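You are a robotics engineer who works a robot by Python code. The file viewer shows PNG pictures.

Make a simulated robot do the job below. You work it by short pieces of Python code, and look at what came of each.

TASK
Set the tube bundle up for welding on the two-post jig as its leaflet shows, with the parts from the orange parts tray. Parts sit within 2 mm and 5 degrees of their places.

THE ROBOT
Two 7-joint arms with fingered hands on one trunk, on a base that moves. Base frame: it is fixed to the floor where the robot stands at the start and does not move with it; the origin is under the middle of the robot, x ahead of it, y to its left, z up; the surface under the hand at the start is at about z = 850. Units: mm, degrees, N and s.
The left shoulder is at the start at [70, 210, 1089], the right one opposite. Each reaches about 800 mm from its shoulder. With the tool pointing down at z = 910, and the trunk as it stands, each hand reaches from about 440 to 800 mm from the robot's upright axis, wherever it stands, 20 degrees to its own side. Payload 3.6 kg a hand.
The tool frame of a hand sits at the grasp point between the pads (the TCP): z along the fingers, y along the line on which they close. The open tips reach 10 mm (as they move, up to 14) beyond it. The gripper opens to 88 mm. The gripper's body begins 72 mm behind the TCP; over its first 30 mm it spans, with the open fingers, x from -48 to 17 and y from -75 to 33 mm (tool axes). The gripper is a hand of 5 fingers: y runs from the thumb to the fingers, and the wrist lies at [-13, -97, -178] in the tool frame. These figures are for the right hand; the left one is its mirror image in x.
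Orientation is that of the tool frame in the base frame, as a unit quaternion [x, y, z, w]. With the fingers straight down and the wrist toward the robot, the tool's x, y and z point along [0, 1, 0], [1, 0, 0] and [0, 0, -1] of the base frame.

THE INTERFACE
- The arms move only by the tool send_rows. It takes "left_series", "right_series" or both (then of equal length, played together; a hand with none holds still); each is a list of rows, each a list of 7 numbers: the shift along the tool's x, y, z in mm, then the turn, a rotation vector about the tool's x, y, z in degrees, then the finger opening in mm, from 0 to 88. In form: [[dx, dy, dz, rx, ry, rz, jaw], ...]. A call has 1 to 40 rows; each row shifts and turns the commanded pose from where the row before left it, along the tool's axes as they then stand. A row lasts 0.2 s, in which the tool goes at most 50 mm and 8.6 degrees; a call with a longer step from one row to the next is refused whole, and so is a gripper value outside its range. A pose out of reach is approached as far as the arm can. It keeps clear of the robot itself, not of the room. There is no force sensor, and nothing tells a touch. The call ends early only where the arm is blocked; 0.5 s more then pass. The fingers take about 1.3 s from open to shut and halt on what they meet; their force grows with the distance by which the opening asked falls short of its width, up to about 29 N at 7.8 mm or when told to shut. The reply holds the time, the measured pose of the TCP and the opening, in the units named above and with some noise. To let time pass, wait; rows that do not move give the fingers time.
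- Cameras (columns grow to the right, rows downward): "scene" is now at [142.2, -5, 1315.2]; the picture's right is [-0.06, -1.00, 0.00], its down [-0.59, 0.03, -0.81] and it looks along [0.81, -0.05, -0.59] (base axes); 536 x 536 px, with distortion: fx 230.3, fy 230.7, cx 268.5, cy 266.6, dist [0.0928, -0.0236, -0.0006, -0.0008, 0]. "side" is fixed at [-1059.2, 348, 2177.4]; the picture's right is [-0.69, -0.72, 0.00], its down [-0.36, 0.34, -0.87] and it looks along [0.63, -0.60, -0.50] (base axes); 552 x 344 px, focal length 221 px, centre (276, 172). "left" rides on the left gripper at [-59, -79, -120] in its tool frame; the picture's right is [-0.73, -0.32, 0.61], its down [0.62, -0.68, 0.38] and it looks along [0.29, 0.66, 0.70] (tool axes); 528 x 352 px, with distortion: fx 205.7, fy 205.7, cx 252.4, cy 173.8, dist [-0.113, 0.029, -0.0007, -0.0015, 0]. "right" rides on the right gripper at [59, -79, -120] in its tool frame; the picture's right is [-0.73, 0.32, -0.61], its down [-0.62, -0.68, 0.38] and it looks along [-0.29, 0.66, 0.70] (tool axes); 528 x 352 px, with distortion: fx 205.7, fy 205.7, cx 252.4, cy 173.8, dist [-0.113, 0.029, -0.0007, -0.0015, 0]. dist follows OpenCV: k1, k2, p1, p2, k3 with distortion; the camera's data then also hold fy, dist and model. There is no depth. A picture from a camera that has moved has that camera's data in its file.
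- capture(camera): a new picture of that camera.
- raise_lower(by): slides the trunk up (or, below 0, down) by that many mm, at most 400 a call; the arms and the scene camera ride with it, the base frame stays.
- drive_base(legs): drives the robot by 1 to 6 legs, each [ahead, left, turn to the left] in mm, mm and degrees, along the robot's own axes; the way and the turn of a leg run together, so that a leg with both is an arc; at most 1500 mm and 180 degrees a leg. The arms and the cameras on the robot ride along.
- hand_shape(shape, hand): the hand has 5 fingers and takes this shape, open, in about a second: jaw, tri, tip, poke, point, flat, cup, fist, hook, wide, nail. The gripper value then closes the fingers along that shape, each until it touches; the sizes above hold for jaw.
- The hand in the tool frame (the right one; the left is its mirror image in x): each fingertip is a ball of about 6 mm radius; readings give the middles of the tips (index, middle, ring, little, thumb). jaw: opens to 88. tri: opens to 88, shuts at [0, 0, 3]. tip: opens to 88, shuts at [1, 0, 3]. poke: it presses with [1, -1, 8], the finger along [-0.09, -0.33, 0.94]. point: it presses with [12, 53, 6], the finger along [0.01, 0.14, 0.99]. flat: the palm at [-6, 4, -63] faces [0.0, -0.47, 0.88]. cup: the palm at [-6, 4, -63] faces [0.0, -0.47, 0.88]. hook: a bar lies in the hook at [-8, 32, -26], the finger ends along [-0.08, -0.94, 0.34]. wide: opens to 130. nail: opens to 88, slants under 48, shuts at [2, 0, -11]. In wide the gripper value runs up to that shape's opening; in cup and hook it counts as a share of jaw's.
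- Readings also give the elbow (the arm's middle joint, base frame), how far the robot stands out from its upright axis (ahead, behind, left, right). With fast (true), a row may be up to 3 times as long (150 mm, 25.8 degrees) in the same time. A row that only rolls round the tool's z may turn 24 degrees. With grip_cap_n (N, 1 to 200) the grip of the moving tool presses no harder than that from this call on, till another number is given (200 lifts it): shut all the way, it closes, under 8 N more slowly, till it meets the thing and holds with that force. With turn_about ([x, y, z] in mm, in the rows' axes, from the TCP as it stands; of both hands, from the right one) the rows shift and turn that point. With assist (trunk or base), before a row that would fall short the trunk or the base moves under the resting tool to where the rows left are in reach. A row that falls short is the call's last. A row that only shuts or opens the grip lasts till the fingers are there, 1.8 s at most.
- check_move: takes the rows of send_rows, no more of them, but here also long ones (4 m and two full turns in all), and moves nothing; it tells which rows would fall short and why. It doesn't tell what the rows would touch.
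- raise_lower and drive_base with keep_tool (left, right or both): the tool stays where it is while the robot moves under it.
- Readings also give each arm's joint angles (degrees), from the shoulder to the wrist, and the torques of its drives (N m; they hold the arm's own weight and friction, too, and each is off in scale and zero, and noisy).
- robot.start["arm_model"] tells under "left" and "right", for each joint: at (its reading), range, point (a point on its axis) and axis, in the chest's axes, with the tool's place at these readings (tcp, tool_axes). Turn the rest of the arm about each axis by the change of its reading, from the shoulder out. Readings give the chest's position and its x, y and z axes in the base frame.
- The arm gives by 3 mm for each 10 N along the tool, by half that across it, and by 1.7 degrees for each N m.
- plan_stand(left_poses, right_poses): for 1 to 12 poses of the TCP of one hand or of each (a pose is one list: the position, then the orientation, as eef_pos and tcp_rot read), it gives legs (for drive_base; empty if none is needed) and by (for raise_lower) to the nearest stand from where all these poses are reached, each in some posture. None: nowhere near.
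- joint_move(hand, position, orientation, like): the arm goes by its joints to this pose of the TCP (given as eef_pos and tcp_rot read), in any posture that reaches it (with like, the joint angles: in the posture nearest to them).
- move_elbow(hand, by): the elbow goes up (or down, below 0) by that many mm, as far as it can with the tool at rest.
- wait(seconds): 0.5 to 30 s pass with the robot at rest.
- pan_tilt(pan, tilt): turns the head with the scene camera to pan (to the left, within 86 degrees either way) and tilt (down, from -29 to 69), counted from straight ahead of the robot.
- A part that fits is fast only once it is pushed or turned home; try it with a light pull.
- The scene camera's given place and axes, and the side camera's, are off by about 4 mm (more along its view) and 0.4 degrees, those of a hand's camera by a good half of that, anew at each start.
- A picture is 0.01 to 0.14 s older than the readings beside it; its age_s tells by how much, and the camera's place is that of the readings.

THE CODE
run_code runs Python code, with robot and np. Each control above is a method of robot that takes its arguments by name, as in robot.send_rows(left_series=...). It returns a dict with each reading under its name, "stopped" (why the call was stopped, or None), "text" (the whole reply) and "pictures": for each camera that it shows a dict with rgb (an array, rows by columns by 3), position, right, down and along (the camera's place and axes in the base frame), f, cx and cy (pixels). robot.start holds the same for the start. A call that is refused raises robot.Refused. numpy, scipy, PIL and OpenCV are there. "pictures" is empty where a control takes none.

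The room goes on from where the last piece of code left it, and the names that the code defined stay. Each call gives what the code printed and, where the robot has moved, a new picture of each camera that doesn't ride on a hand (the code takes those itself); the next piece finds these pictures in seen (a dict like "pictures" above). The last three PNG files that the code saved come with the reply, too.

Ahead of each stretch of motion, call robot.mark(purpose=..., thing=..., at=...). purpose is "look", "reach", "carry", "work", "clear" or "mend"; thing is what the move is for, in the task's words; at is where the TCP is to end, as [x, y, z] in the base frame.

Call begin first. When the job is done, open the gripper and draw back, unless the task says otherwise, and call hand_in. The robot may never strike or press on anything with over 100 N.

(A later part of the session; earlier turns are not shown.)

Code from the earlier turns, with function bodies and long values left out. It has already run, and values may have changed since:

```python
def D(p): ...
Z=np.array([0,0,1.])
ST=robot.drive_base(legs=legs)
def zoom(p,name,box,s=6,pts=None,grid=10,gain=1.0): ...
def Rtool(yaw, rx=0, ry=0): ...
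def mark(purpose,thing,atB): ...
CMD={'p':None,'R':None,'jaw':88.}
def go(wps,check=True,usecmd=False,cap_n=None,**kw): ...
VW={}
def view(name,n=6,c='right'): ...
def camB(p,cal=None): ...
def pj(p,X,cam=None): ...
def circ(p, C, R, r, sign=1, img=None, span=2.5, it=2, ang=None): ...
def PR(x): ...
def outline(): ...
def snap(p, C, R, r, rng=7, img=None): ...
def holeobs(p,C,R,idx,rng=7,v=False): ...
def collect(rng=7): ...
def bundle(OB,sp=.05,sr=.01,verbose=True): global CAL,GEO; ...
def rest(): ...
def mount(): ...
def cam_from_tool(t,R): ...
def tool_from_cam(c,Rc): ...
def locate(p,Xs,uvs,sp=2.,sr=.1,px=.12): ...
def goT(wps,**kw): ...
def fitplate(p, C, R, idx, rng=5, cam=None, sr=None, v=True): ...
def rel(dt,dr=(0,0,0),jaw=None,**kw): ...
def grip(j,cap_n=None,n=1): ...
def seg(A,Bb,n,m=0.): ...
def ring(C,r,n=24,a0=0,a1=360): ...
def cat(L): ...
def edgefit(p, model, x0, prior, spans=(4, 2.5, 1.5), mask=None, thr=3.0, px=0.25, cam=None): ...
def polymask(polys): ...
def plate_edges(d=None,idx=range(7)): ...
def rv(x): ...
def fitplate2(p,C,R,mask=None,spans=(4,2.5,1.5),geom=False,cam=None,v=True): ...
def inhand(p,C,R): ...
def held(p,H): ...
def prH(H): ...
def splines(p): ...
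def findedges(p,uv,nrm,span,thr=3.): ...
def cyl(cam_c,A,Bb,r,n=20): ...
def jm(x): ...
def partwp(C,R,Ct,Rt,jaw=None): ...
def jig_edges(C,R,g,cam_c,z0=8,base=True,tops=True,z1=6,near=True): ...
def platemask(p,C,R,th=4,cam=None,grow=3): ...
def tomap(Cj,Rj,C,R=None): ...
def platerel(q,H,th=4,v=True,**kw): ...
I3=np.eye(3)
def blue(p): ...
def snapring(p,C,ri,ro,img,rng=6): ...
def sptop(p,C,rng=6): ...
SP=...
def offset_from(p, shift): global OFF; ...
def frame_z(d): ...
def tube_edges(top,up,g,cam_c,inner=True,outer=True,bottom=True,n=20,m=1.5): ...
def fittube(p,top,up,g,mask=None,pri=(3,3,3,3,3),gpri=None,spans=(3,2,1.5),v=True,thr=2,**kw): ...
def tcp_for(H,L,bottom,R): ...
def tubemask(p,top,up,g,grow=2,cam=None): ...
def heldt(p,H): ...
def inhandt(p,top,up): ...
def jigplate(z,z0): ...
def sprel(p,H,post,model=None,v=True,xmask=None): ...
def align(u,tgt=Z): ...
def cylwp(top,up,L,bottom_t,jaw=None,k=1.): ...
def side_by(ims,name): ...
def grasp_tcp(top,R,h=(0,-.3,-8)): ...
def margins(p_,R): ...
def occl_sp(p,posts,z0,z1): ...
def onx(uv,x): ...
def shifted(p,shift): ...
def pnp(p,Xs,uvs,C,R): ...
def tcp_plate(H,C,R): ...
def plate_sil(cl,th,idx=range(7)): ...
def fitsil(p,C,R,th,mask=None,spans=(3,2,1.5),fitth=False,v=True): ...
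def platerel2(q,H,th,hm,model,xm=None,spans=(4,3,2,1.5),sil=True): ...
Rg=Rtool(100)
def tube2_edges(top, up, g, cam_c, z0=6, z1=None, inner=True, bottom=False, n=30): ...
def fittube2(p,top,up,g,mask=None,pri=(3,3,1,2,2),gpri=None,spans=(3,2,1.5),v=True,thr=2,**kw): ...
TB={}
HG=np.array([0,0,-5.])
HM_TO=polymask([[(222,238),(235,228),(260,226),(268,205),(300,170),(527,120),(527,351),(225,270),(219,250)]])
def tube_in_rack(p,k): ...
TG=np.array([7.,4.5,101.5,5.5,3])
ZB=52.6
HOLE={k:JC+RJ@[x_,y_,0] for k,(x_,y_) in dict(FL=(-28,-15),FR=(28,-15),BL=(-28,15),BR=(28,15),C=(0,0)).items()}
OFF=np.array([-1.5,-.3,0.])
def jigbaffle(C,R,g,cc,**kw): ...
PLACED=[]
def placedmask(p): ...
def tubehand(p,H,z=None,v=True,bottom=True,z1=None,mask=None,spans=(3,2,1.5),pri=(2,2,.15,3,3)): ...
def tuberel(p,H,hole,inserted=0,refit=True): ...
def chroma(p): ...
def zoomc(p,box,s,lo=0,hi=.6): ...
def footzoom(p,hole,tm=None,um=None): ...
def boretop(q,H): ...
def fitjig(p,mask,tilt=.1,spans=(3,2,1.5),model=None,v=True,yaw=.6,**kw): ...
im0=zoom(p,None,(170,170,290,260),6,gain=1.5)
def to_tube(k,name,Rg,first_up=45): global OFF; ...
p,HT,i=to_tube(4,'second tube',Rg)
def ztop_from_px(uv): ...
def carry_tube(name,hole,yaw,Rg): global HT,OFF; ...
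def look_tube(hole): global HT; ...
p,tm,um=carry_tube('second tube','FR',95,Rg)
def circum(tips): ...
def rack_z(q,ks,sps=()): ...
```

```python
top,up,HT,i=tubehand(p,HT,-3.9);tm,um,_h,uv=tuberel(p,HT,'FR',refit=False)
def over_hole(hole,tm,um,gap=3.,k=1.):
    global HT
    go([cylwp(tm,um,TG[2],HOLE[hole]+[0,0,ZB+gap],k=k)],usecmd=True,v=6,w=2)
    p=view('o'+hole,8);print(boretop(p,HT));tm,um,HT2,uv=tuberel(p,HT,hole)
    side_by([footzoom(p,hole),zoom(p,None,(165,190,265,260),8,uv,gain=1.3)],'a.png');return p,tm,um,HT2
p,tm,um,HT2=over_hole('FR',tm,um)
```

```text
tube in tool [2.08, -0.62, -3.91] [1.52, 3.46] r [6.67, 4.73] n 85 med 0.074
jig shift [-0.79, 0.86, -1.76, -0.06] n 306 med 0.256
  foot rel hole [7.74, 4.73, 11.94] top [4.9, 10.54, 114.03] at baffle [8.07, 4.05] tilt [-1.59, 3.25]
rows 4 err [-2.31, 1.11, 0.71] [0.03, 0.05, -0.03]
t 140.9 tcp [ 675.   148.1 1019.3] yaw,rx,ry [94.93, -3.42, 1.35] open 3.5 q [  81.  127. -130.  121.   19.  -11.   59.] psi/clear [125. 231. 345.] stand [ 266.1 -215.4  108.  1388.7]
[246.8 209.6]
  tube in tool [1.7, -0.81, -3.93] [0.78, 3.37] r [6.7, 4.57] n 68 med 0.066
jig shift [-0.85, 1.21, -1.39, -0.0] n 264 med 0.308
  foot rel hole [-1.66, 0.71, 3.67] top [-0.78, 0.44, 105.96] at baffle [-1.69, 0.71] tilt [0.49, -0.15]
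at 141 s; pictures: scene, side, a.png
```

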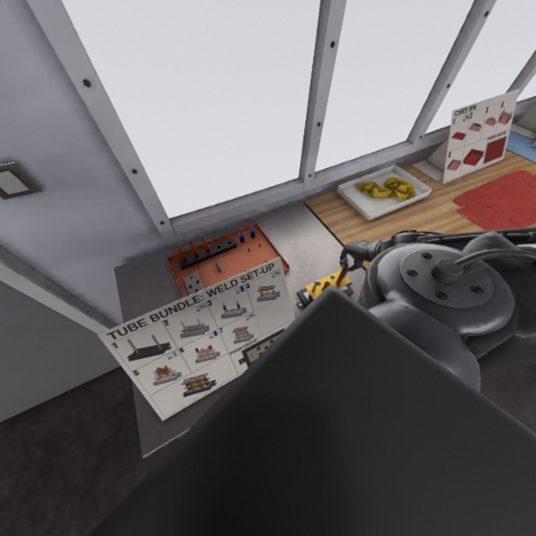

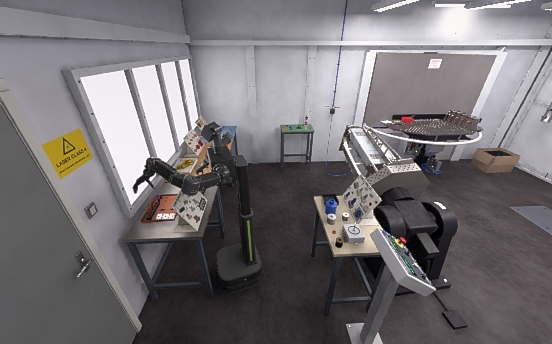

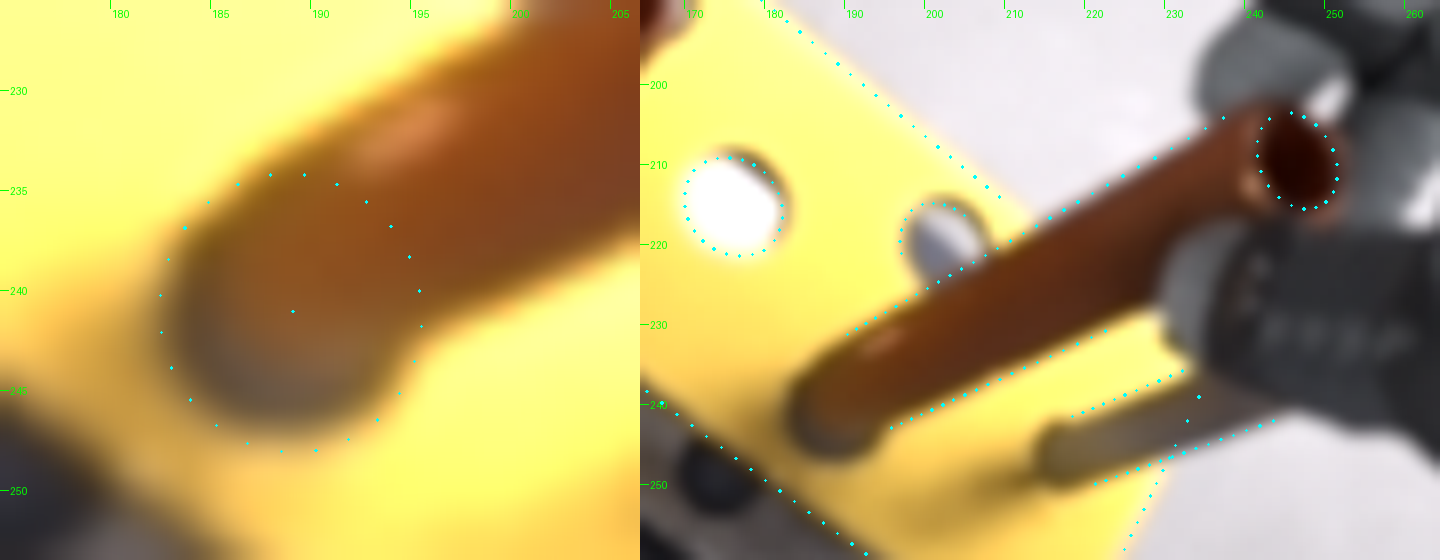

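```python
def enter(hole,tm,um,depth=5.):
    global HT
    f=tm-um*TG[2]-(HOLE[hole]+[0,0,ZB]);b0=boretop(VW['o'+hole],HT);c=CMD['p']
    go([(c+[-f[0],-f[1],-max(0,f[2]-2.5)],CMD['R'],None),(c+[-f[0],-f[1],-f[2]-depth],CMD['R'],None)],usecmd=True,v=3.5,blend=.5)
    p=view('e'+hole,6);print('bore',b0,boretop(p,HT));tm,um,HT2,uv=tuberel(p,HT,hole,depth)
    side_by([footzoom(p,hole),zoom(p,None,(165,190,265,260),8,uv,gain=1.3)],'a.png');return p,tm,um,HT2
HT=HT2;p,tm,um,HT2=enter('FR',tm,um)
```

```text
rows 5 err [-2.65, -0.47, -1.03] [0.03, 0.05, -0.03]
t 142.2 tcp [ 676.3  145.9 1008.9] yaw,rx,ry [94.93, -3.42, 1.35] open 3.5 q [  83.  126. -133.  119.   18.  -11.   59.] psi/clear [124. 230. 345.] stand [ 266.2 -215.6  108.  1388.7]
bore [246.8 209.6] [247.2 209.8]
  tube in tool [1.33, -0.63, -3.94] [-0.32, 3.23] r [6.74, 4.81] n 68 med 0.082
jig shift [-0.65, 0.98, -1.96, -0.01] n 253 med 0.251
  foot rel hole [0.11, -0.15, -5.82] top [3.09, -0.52, 96.44] at baffle [0.28, -0.17] tilt [1.67, -0.21]
at 142 s; pictures: scene, side, a.png
```

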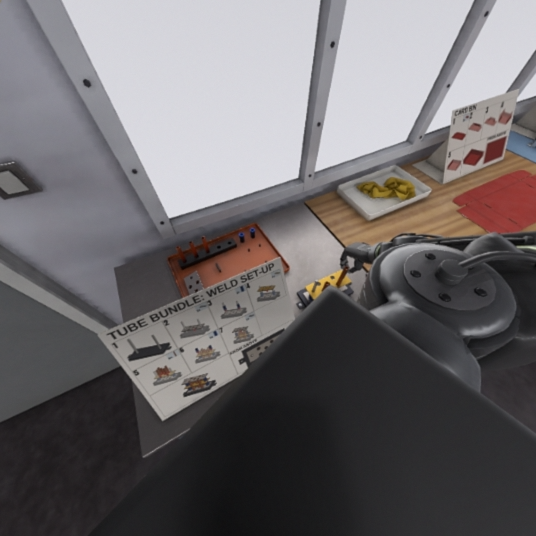

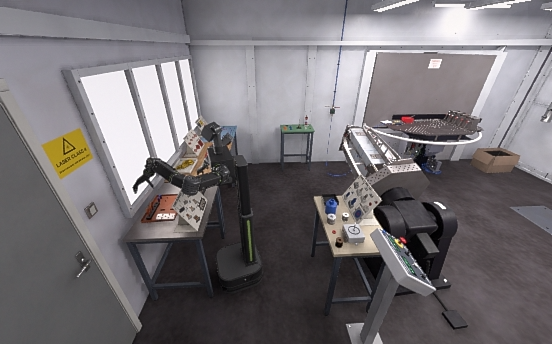

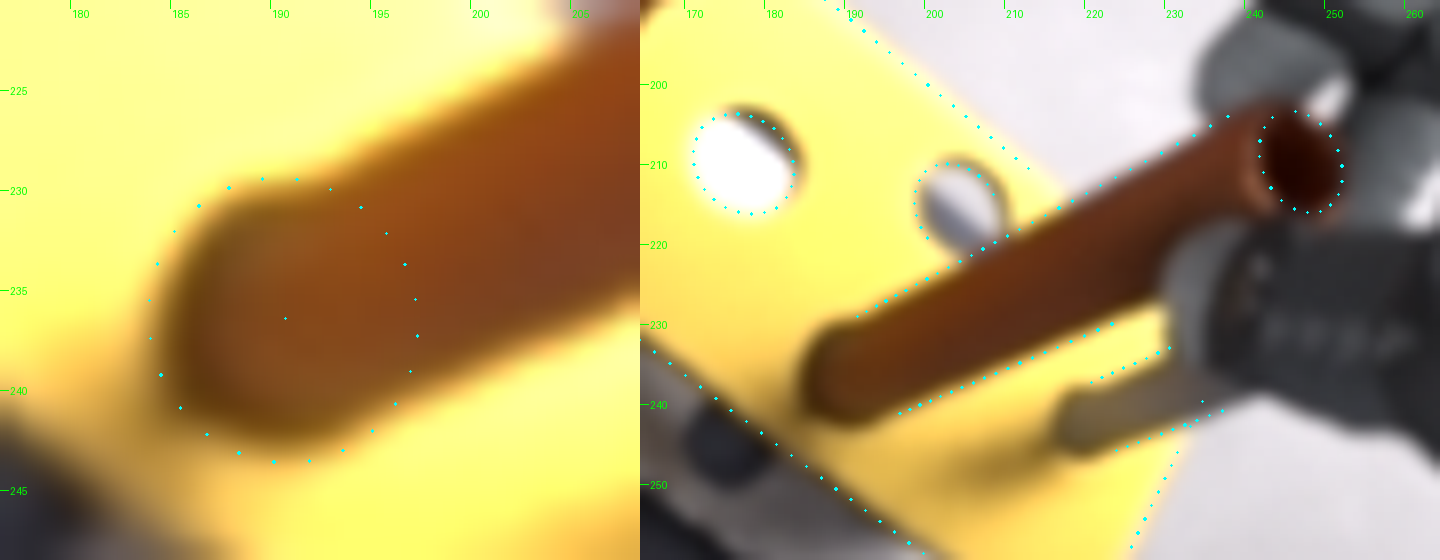

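```python
def lower1(hole,tm,um,gain=.6):
    f=tm-um*TG[2]-(HOLE[hole]+[0,0,ZB]);d=(HOLE[hole]-tm)*gain;c=CMD['p'];dz=-43-f[2]
    go([(c+[d[0],d[1],-10],CMD['R'],None),(c+[d[0],d[1],dz],CMD['R'],None)],usecmd=True,v=12,blend=3)
    p=view('l'+hole,6);print('bore',boretop(p,HT));tm,um,HT2,uv=tuberel(p,HT,hole,43)
    zoom(p,'a.png',(160,165,290,265),8,gain=1.6);return p,tm,um,HT2
p,tm,um,HT2=lower1('FR',tm,um)
```

```text
rows 5 err [-2.22, -0.96, -1.15] [0.03, 0.05, -0.03]
t 143.7 tcp [674.9 145.7 971.6] yaw,rx,ry [94.93, -3.42, 1.35] open 3.6 q [  95.  126. -144.  114.   14.  -11.   58.] psi/clear [121. 218. 345.] stand [ 266.2 -215.5  108.  1388.7]
bore [247.3 209.7]
  tube in tool [1.25, -0.6, -3.94] [0.19, 3.28] r [6.72, 4.92] n 58 med 0.083
jig shift [-0.87, 1.37, -1.86, 0.81] n 219 med 0.323
  foot rel hole [-1.73, -2.5, -42.93] top [0.16, -2.82, 59.35] at baffle [-0.94, -2.63] tilt [1.06, -0.18]
at 144 s; pictures: scene, side, a.png
```

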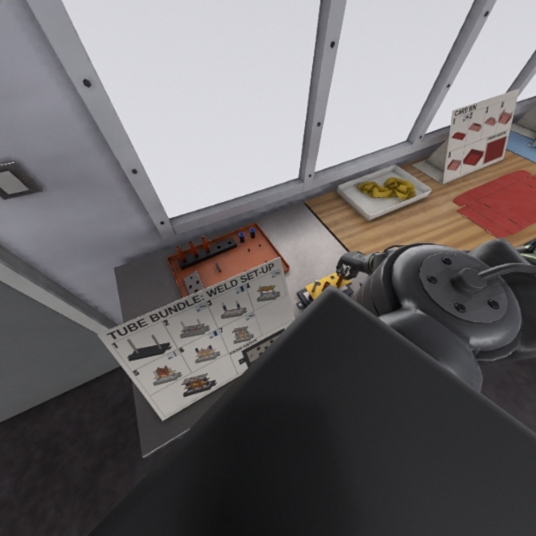

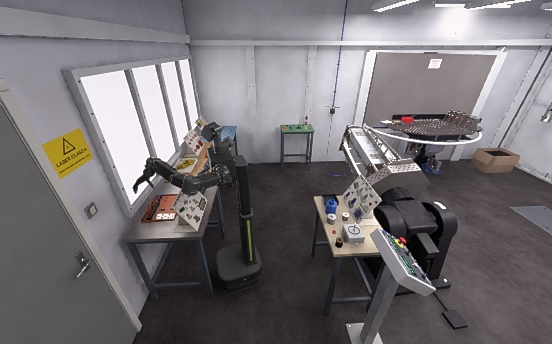

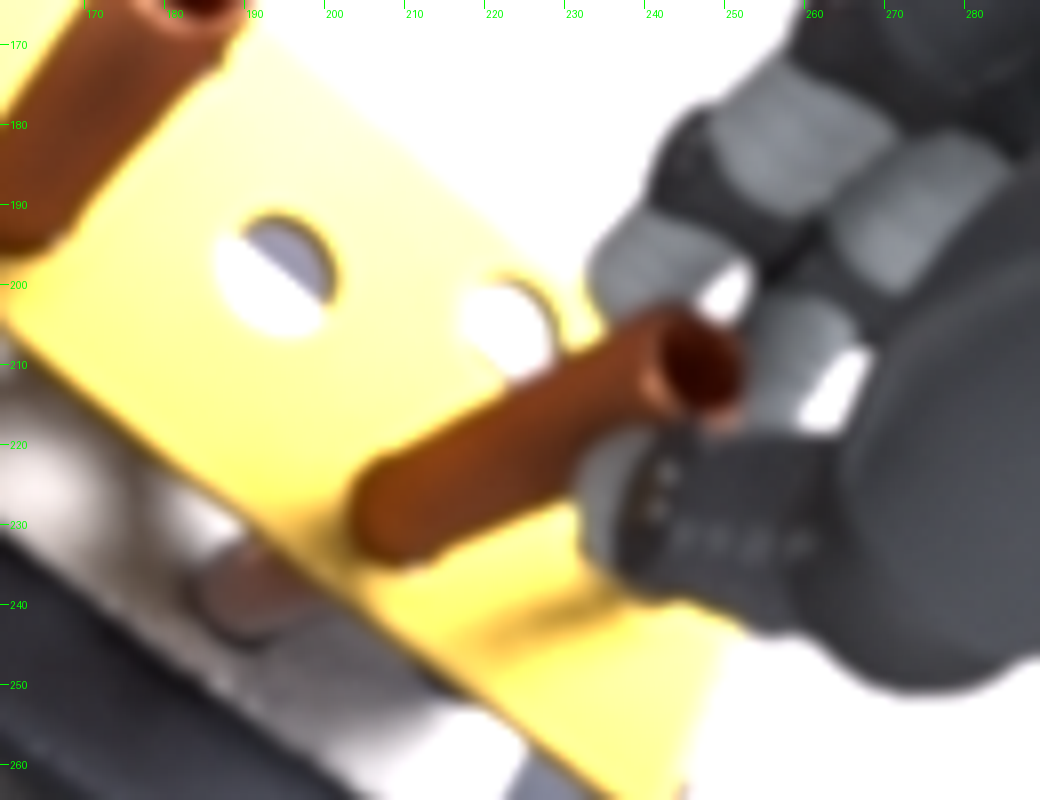

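```python
def lower2(hole,d=(0,0),dz=-8):
    b0=boretop(VW['l'+hole],HT);c=CMD['p']
    go([(c+[d[0],d[1],-1.5],CMD['R'],None),(c+[d[0],d[1],dz],CMD['R'],None)],usecmd=True,v=3.5,blend=.5)
    p=view('m'+hole,6);print('bore',b0,boretop(p,HT),ST['right_fingertips']);tm,um,HT2,uv=tuberel(p,HT,hole,51)
    zoom(p,'a.png',(160,165,290,265),8,gain=1.6);return p,tm,um,HT2
print(ST['right_fingertips'])
p,tm,um,HT2=lower2('FR',(-.4,0))
```

```text
[[8.0, 6.9, 3.8], [-6.7, 4.4, 2.7], [-21.1, -4.3, -54.8], [-31.5, -4.6, -58.9], [-1.0, -12.8, 1.4]]
rows 4 err [-4.04, -2.23, 0.65] [0.08, -0.05, -0.07]
t 145.1 tcp [672.7 144.4 965.4] yaw,rx,ry [94.9, -3.45, 1.25] open 3.7 q [  97.  126. -146.  113.   13.  -11.   58.] psi/clear [121. 214. 346.] stand [ 266.  -215.7  108.  1388.8]
bore [247.3 209.7] [246.8 209.3] [[8.2, 8.2, 4.2], [-6.7, 4.4, 2.7], [-21.1, -4.3, -54.8], [-31.5, -4.6, -58.9], [0.1, -11.4, 2.8]]
  tube in tool [1.78, -0.45, -3.92] [0.68, 3.31] r [6.71, 4.89] n 52 med 0.093
jig shift [-1.3, 2.25, -2.72, 0.9] n 209 med 0.296
  foot rel hole [-1.23, -2.45, -50.22] top [-0.2, -2.87, 52.08] at baffle [-0.73, -2.66] tilt [0.58, -0.23]
at 145 s; pictures: scene, side, a.png
```

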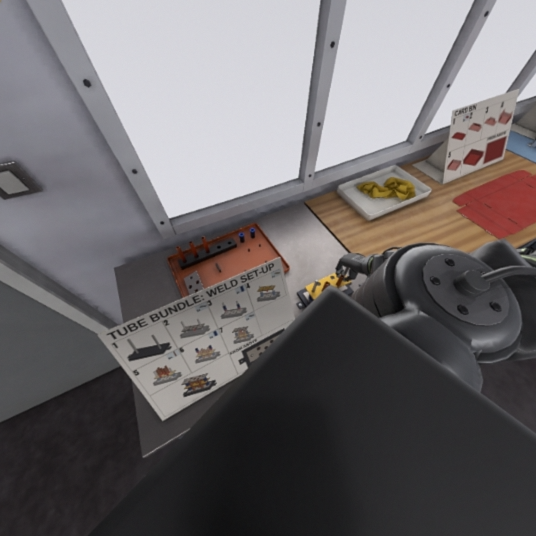

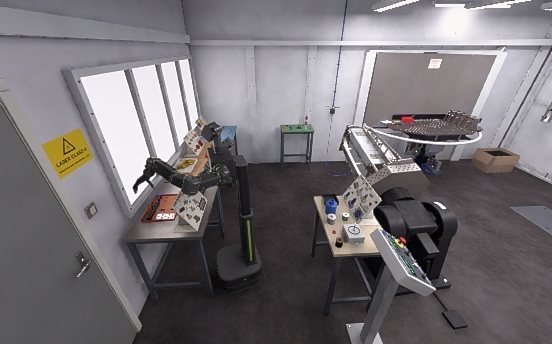

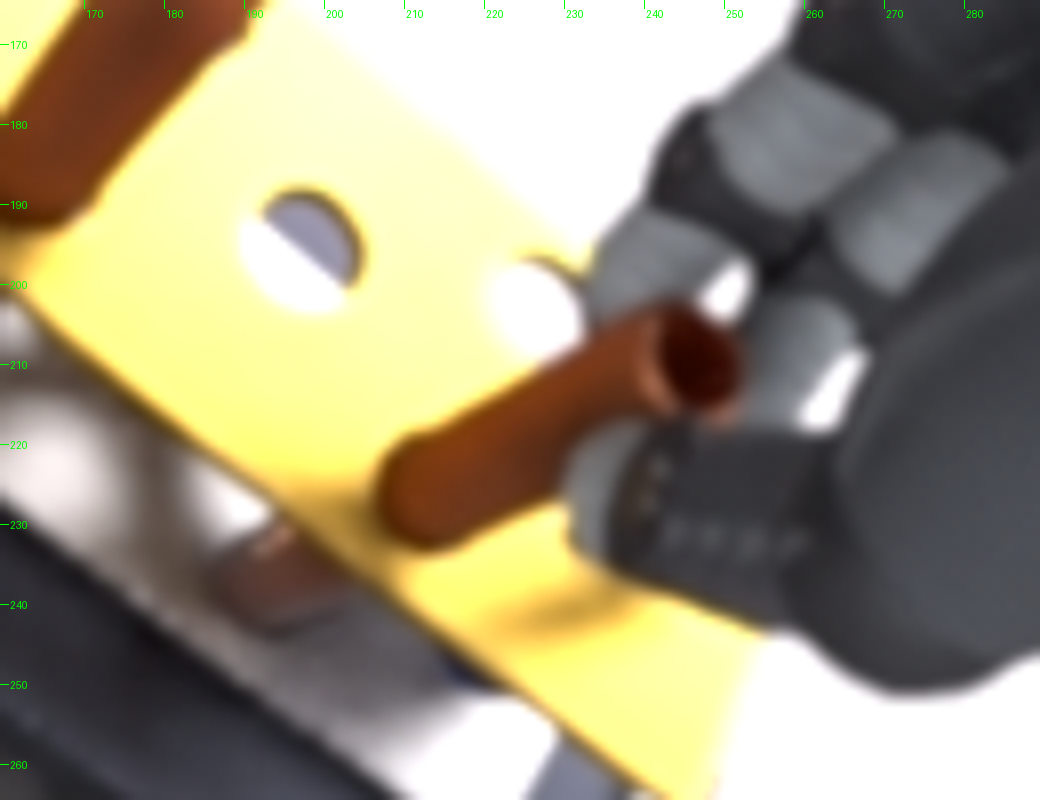

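```python
mark('clear','second tube',HOLE['FR']+[0,0,130])
grip(24);PLACED.append('FR')
p=view('t15',4);im0=zoom(p,None,(170,170,290,260),6,gain=1.5)
HG=np.array([.5,.5,-4.])
def tube_in_rack(p,k,others,sps=()):
    z=rack_z(p,[k]+others,sps);t_,Rt=tool_from_cam(*camB(p))
    c=snap(p,np.array([*(t_+Rt@HG)[:2],t_[2]-z]),I3,4.5,6)
    top,up,i=fittube2(p,c,Z,TG,HM_TO,(2,2,.05,.5,.5),(.6,.5,.001,.001,.001),z1=72,v=False);H=inhandt(p,top,up);print('in tool',H[0].round(2).tolist(),np.degrees(H[1][:2]).round(2).tolist());return H,i
def to_tube(k,name,Rg,others,first_up=45,sps=()):
    global OFF
    g=grasp_tcp(TB[k],Rg,HG);mark('reach',name,g)
    c0=CMD['p'].copy();OFF=np.array([-3.2,-1.,-1.5])
    goT([(c0+OFF+[0,0,first_up],CMD['R'],None),([(c0[0]+g[0])/2+25,330,1025],Rtool(97),34),(g+[0,-4,42],Rg,34),(g,Rg,30)],v=42,blend=20)
    p=view('g%d'%k,4);H,i=tube_in_rack(p,k,others,sps);return p,H,i
p,HT,i=to_tube(3,'third tube',Rg,[2,1])
side_by([im0,zoom(p,None,(170,170,290,260),6,i['uv'],gain=1.8)],'a.png')
```

```text
t 146.7 tcp [672.6 144.3 965.3] yaw,rx,ry [94.9, -3.45, 1.25] open 24.7 q [  97.  126. -146.  113.   13.  -11.   58.] psi/clear [121. 214. 345.] stand [ 266.1 -215.7  108.  1388.7]
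[[7.1, 17.7, 2.6], [-7.2, 17.7, 3.2], [-21.2, -7.2, -49.0], [-31.7, -7.5, -53.1], [0.0, -18.3, 3.1]]
rows 16 err [-1.91, 1.01, -1.5] [-0.1, -0.05, -0.25]
t 151.3 tcp [333.3 512.6 952. ] yaw,rx,ry [99.75, 0.11, -0.03] open 30.7 q [  74.   29. -117.   49.   64.  -26.   58.] psi/clear [116.  97. 129.] stand [ 263.5 -211.   108.  1389.5]
n 3 corr [0.02, -0.5, -0.83] rms 0.09 top z in tool -3.48
in tool [1.34, -0.59, -3.49] [-0.18, 0.14]
at 151 s; pictures: scene, side, a.png
```

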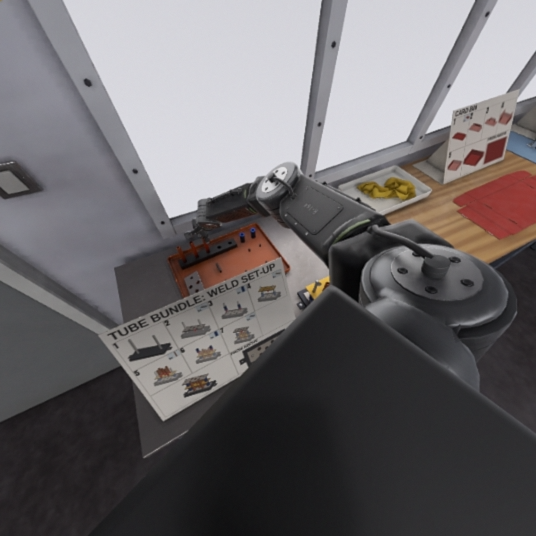

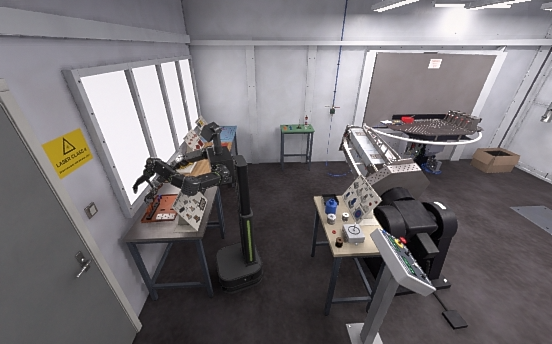

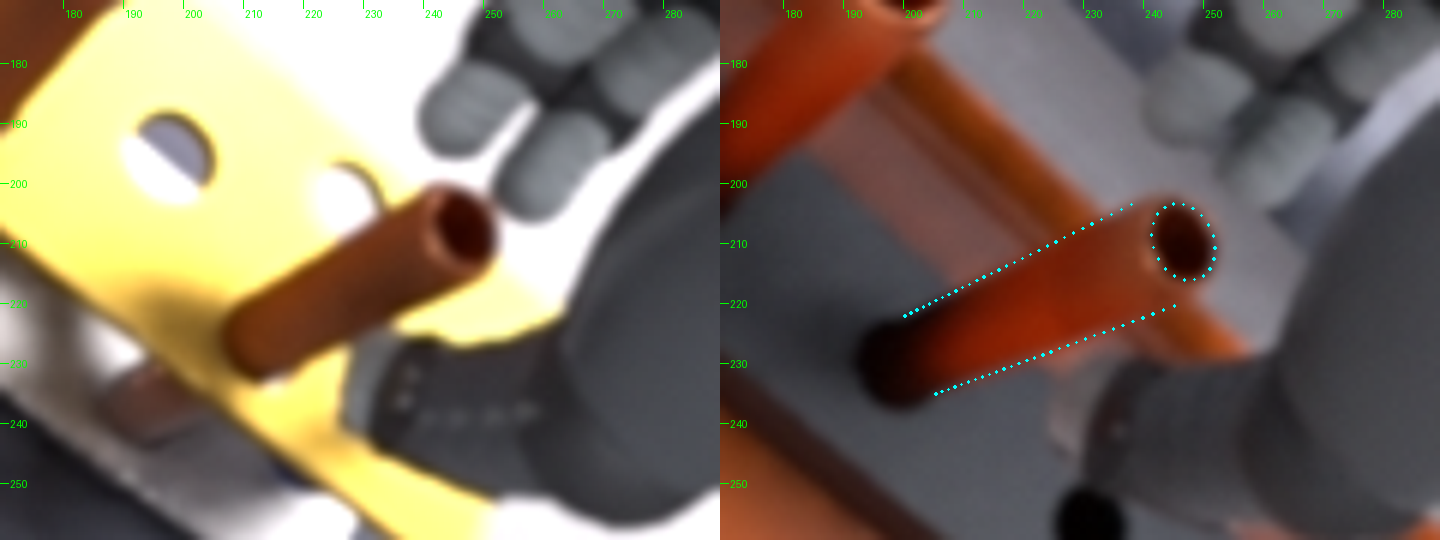

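```python
grip(0,8)
p=view('t16',3);ZT=rack_z(p,[2,1]);print(boretop(p,HT))
ZT=(ZT+HT[0][2])/2+.3
def look_tube(hole):
    global HT
    p=view('h'+hole);H0=(np.array([1.3,.3,ZT]),np.array([0,.04,-1]));b=boretop(p,H0);print('bore',b,'z by px',ztop_from_px(b).round(2),'z used',round(ZT,2),'circum',circum(p['tips']))
    top,up,HT,i=tubehand(p,H0,ZT,spans=(6,4,3,2,1.5))
    tm,um,_h,uv=tuberel(p,HT,hole,refit=False);zoom(p,'a.png',(140,160,290,290),7,np.vstack([i['uv'],uv]),gain=1.2);return p,tm,um
p,tm,um=carry_tube('third tube','BL',105,Rg)
```

```text
t 152.9 tcp [333.3 512.1 952. ] yaw,rx,ry [99.75, 0.11, -0.03] open 9.0 q [  74.   29. -117.   49.   64.  -26.   59.] psi/clear [116.  97. 129.] stand [ 263.6 -211.   108.  1389.5]
[[8.2, 10.5, 3.5], [-7.1, 6.0, 3.0], [-21.1, -5.7, -47.6], [-29.5, -7.0, -51.4], [-0.2, -11.0, 1.9]]
n 2 corr [0.05, -0.89, -0.28] rms 0.08 top z in tool -3.01
[245.3 207.9]
rows 15 err [0.94, 1.59, -0.02] [0.36, 0.06, -0.05]
t 156.9 tcp [ 624.9  189.5 1027.3] yaw,rx,ry [104.95, -0.36, -0.03] open 3.3 q [  83.  118. -126.  123.   39.  -20.   38.] psi/clear [117. 177. 345.] stand [ 266.1 -215.1  108.  1388.6]
bore [244.7 205.9] z by px -1.22 z used -2.95 circum [2.6 0.7]
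  tube in tool [3.35, 1.24, -2.92] [1.13, 3.1] r [6.71, 4.89] n 88 med 0.042
jig shift [-0.93, 1.46, -2.11, -0.24] n 298 med 0.19
  foot rel hole [6.54, 9.85, 10.61] top [3.42, 13.94, 112.78] at baffle [6.87, 9.43] tilt [-1.75, 2.29]
at 157 s; pictures: scene, side, a.png
```

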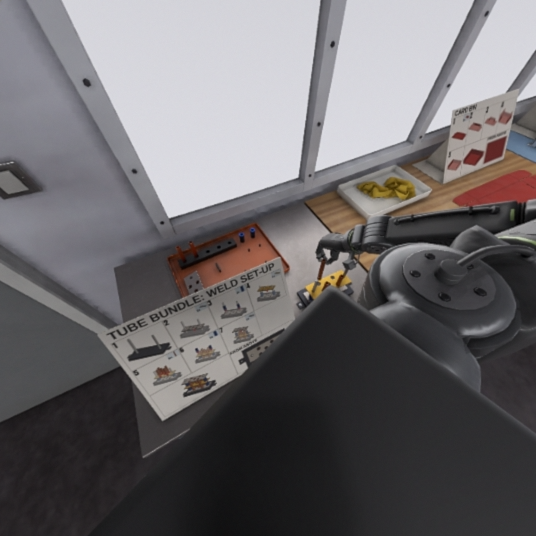

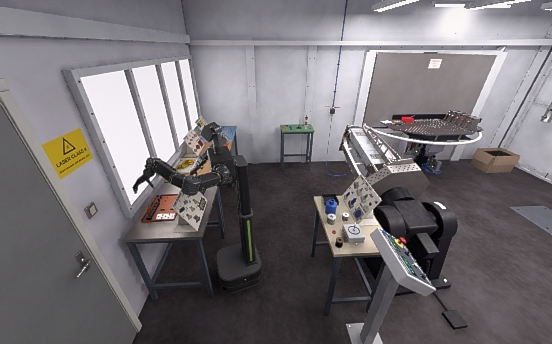

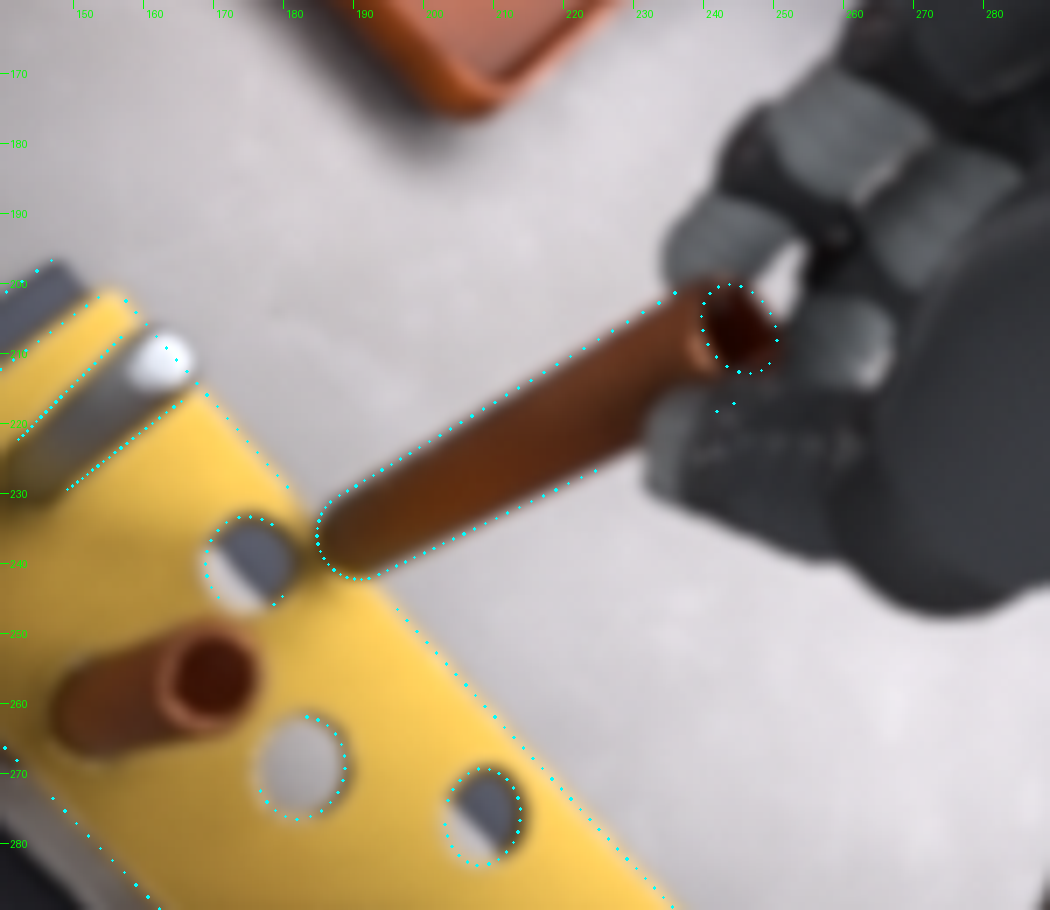

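```python
p,tm,um,HT2=over_hole('BL',tm,um)
```

```text
rows 5 err [-0.25, 0.53, 0.27] [-0.23, -0.01, -0.04]
t 158.3 tcp [ 620.2  174.7 1020. ] yaw,rx,ry [104.93, -2.44, 1.15] open 2.6 q [  86.  121. -131.  124.   35.  -17.   39.] psi/clear [118. 183. 345.] stand [ 266.2 -215.2  108.  1388.6]
[244.6 206.1]
  tube in tool [3.63, 1.28, -2.9] [0.5, 2.91] r [6.67, 4.77] n 71 med 0.069
jig shift [-0.91, 0.85, -1.26, -0.43] n 283 med 0.218
  foot rel hole [-1.36, -2.33, 3.7] top [-0.24, -1.38, 105.99] at baffle [-1.4, -2.36] tilt [0.63, 0.53]
at 158 s; pictures: scene, side, a.png
```

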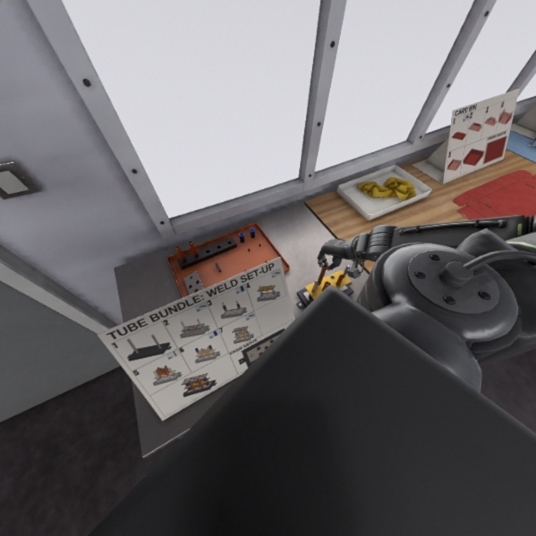

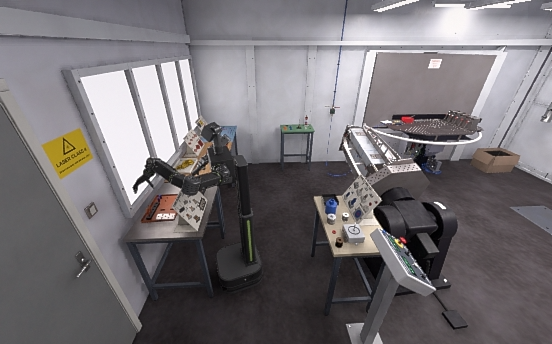

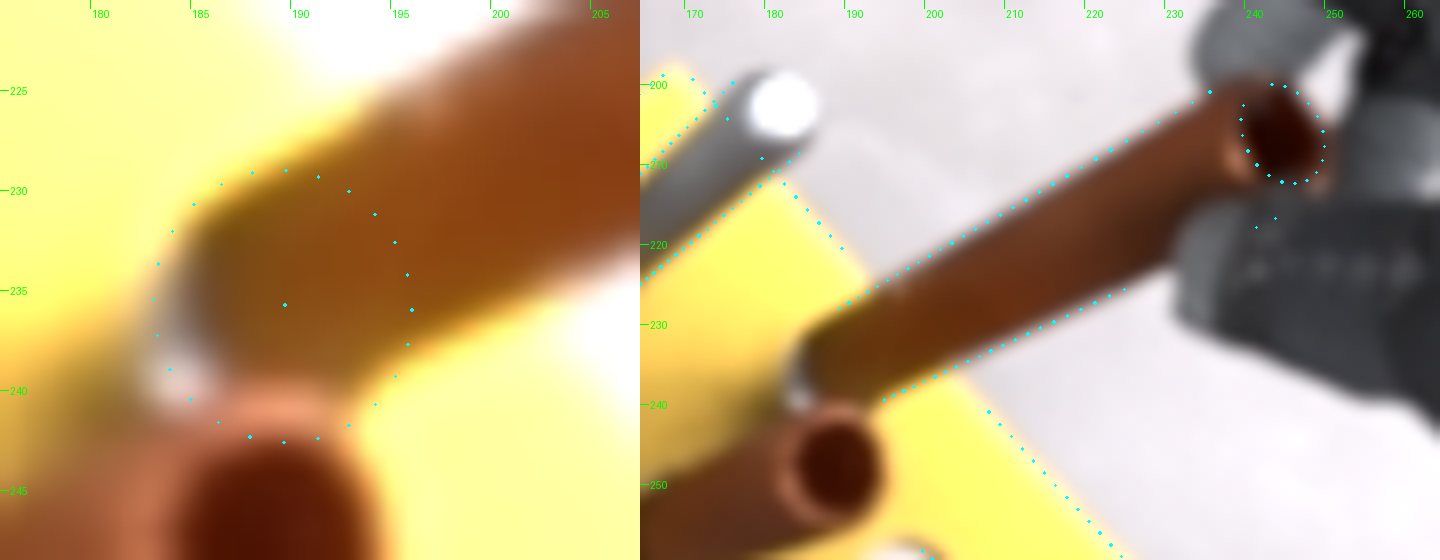

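```python
def enter2(hole,d,gap,depth=4.5):
    b0=boretop(VW['o'+hole],HT);c=CMD['p']
    go([(c+[d[0],d[1],-max(0,gap-2.5)],CMD['R'],None),(c+[d[0],d[1],-gap-depth],CMD['R'],None)],usecmd=True,v=3.5,blend=.5)
    p=view('e'+hole,6);print('bore',b0,boretop(p,HT));tm,um,HT2,uv=tuberel(p,HT,hole,depth)
    side_by([footzoom(p,hole),zoom(p,None,(165,190,265,260),8,uv,gain=1.3)],'a.png');return p,tm,um,HT2
HT=HT2;p,tm,um,HT2=enter2('BL',(1.0,1.1),3.7)
```

```text
rows 5 err [-1.89, 1.39, -1.83] [-0.02, -0.16, -0.16]
t 159.8 tcp [ 619.5  176.7 1009.7] yaw,rx,ry [104.82, -2.6, 0.96] open 2.6 q [  90.  121. -135.  122.   32.  -17.   40.] psi/clear [116. 178. 345.] stand [ 266.2 -215.   108.  1388.6]
bore [244.6 206.1] [244.7 206. ]
  tube in tool [3.55, 1.37, -2.91] [0.75, 2.98] r [6.75, 4.74] n 73 med 0.082
jig shift [-0.13, 1.0, -1.02, -0.44] n 284 med 0.196
  foot rel hole [-0.83, -0.18, -6.28] top [-0.71, 0.23, 96.02] at baffle [-0.83, -0.16] tilt [0.07, 0.23]
at 160 s; pictures: scene, side, a.png
```

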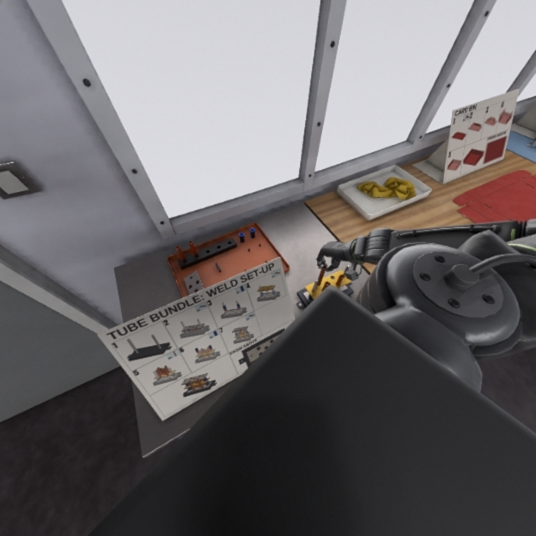

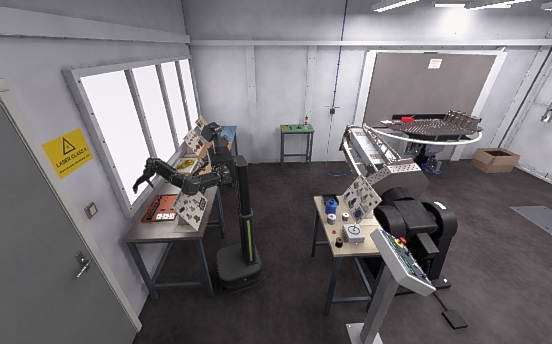

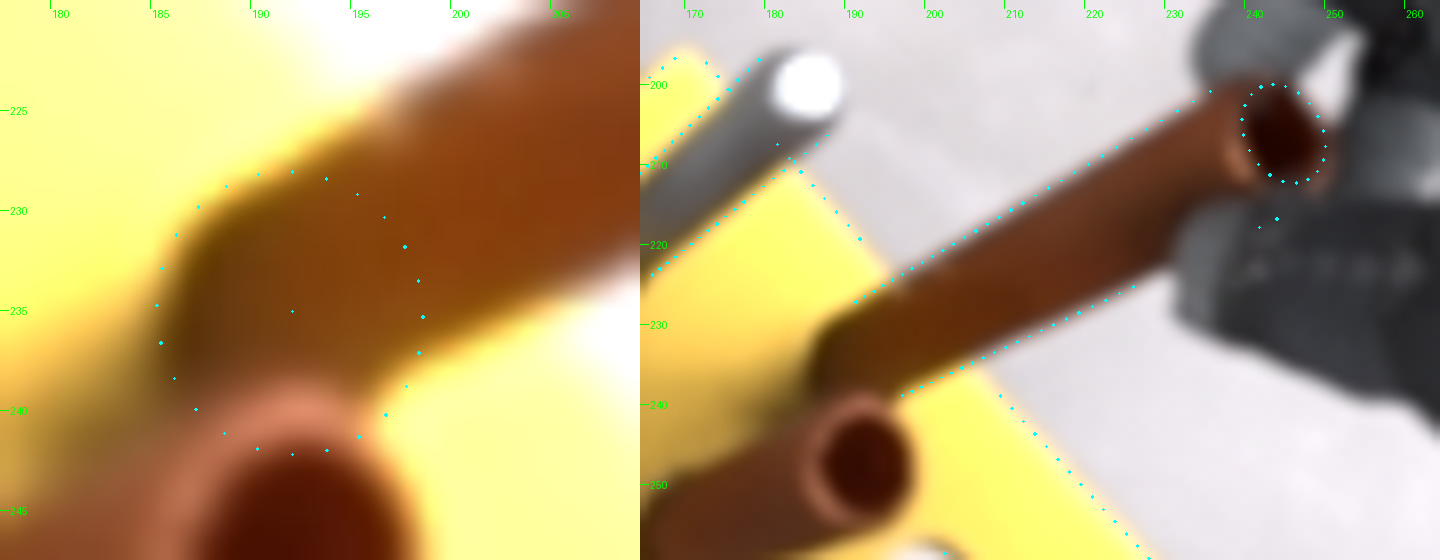

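```python
HT=HT2;p,tm,um,HT2=lower1('BL',tm,um,.3)
```

```text
rows 5 err [-2.83, 0.16, -0.21] [-0.02, -0.16, -0.16]
t 161.2 tcp [618.8 175.4 974.6] yaw,rx,ry [104.82, -2.6, 0.96] open 2.6 q [ 100.  120. -147.  117.   27.  -15.   42.] psi/clear [115. 167. 345.] stand [ 266.2 -215.   108.  1388.6]
bore [244.6 206. ]
  tube in tool [3.77, 1.21, -2.89] [0.76, 2.98] r [6.67, 4.86] n 63 med 0.077
jig shift [-0.51, 1.92, -1.33, -0.56] n 263 med 0.233
  foot rel hole [-0.61, -1.62, -42.14] top [-0.36, -1.2, 60.16] at baffle [-0.51, -1.45] tilt [0.14, 0.24]
at 161 s; pictures: scene, side, a.png
```

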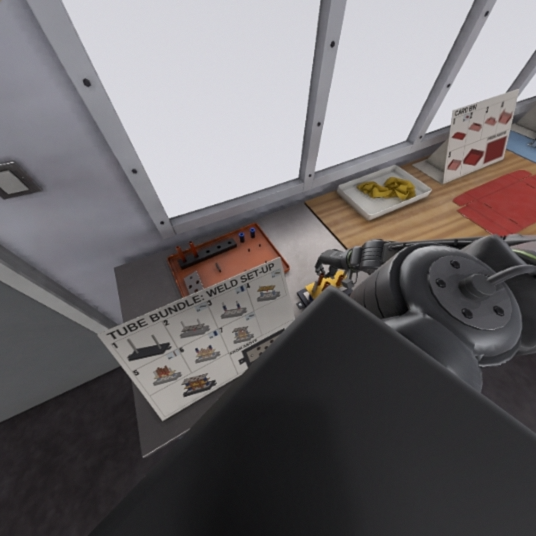

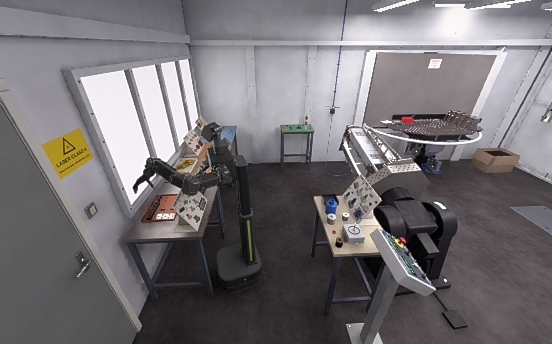

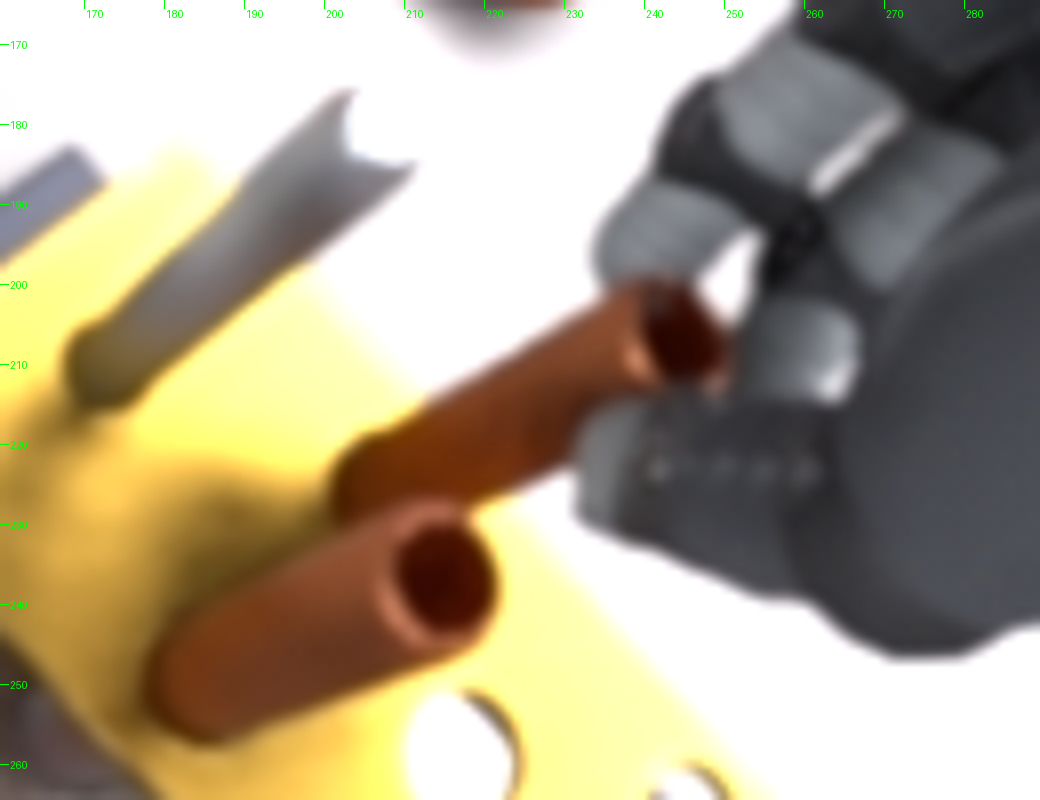

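```python
import inspect
mark('carry','tube',HOLE['BL']+[0,0,101])
p,tm,um,HT2=lower2('BL',(0,0),-7.5)
```

```text
rows 4 err [-2.51, -1.28, 1.39] [0.08, -0.1, -0.05]
t 162.3 tcp [619.1 173.9 968.7] yaw,rx,ry [104.93, -2.71, 0.98] open 2.6 q [  95.  115. -147.  116.    3.  -13.   70.] psi/clear [124. 167. 343.] stand [ 266.1 -214.8  108.  1388.3]
bore [244.6 206. ] [244.3 205.7] [[7.8, 11.2, 4.3], [-8.5, 3.2, 2.3], [-21.7, -4.6, -54.2], [-30.6, -5.0, -59.3], [0.9, -9.1, 3.2]]
  tube in tool [4.23, 1.34, -2.88] [1.65, 3.22] r [6.37, 4.9] n 62 med 0.074
jig shift [-0.85, 0.4, -1.1, -0.6] n 258 med 0.202
  foot rel hole [-0.39, -3.01, -49.13] top [-1.84, -2.39, 53.16] at baffle [-1.08, -2.71] tilt [-0.81, 0.34]
at 162 s; pictures: scene, side, a.png
```

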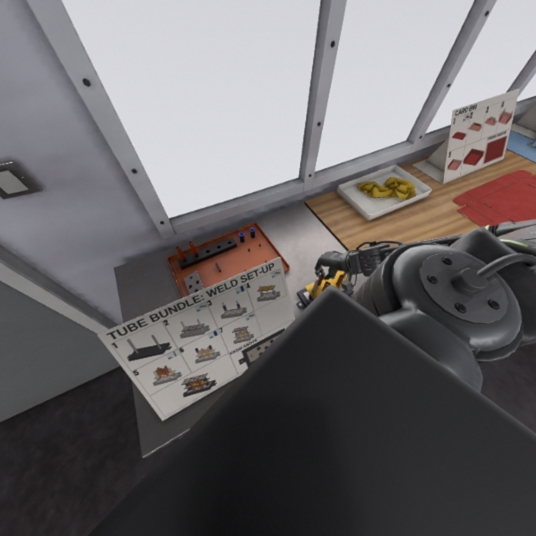

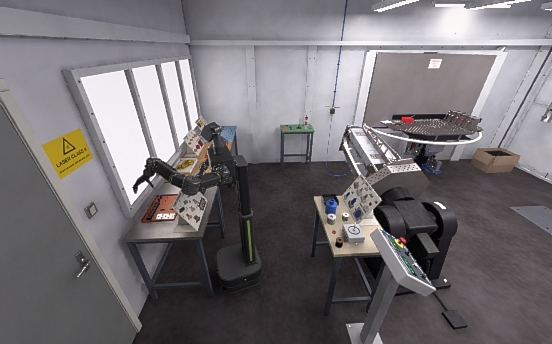

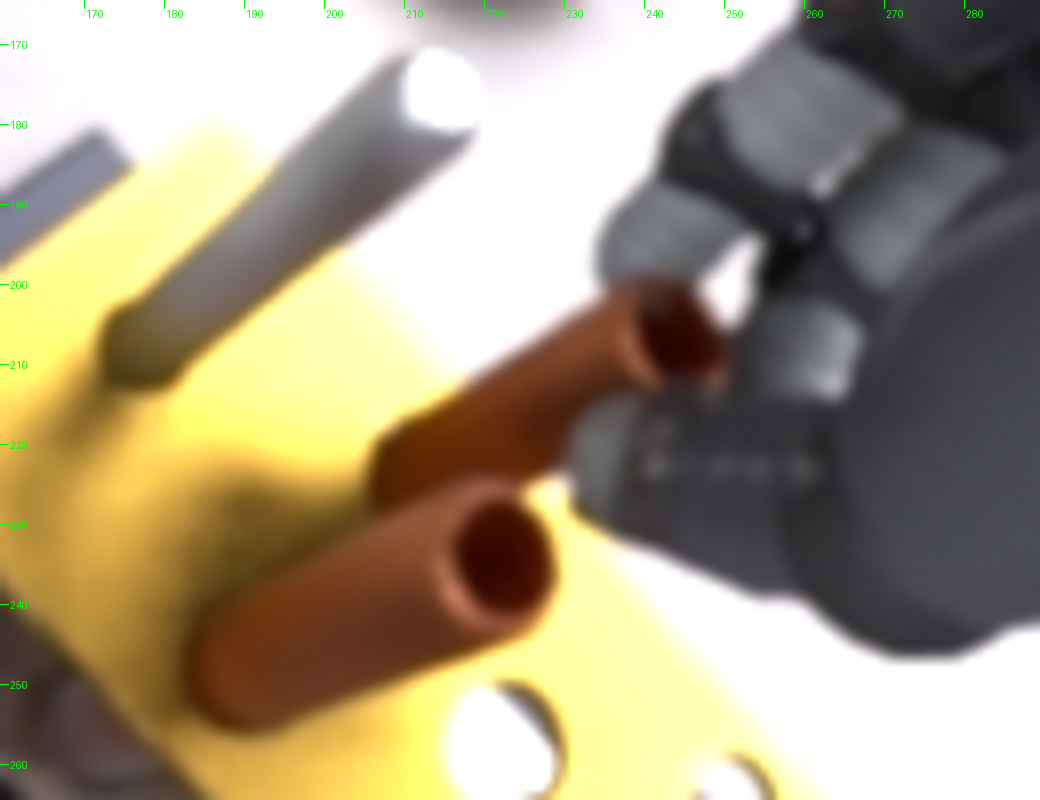

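```python
mark('clear','tube',CMD['p']+OFF)
grip(22)
p=view('rBL',6)
zoom(p,'a.png',(160,165,290,265),8,gain=1.6,pts=[pj(p,HOLE[h]+[0,0,103.1]) for h in ['FL','BL']]);print(HOLE['BL'],ZB,boretop(p,HT))
```

```text
t 163.7 tcp [619.  174.3 968.9] yaw,rx,ry [104.93, -2.58, 1.07] open 20.6 q [  95.  115. -146.  116.    3.  -14.   70.] psi/clear [123. 167. 344.] stand [ 266.1 -215.   108.  1388.4]
[[7.7, 16.5, 3.3], [-7.4, 16.9, 2.6], [-20.4, -5.6, -48.0], [-30.9, -6.7, -52.9], [0.4, -17.9, 3.2]]
[617.4 174.5 866. ] 52.6 [245.4 207.2]
at 164 s; pictures: scene, side, a.png
```

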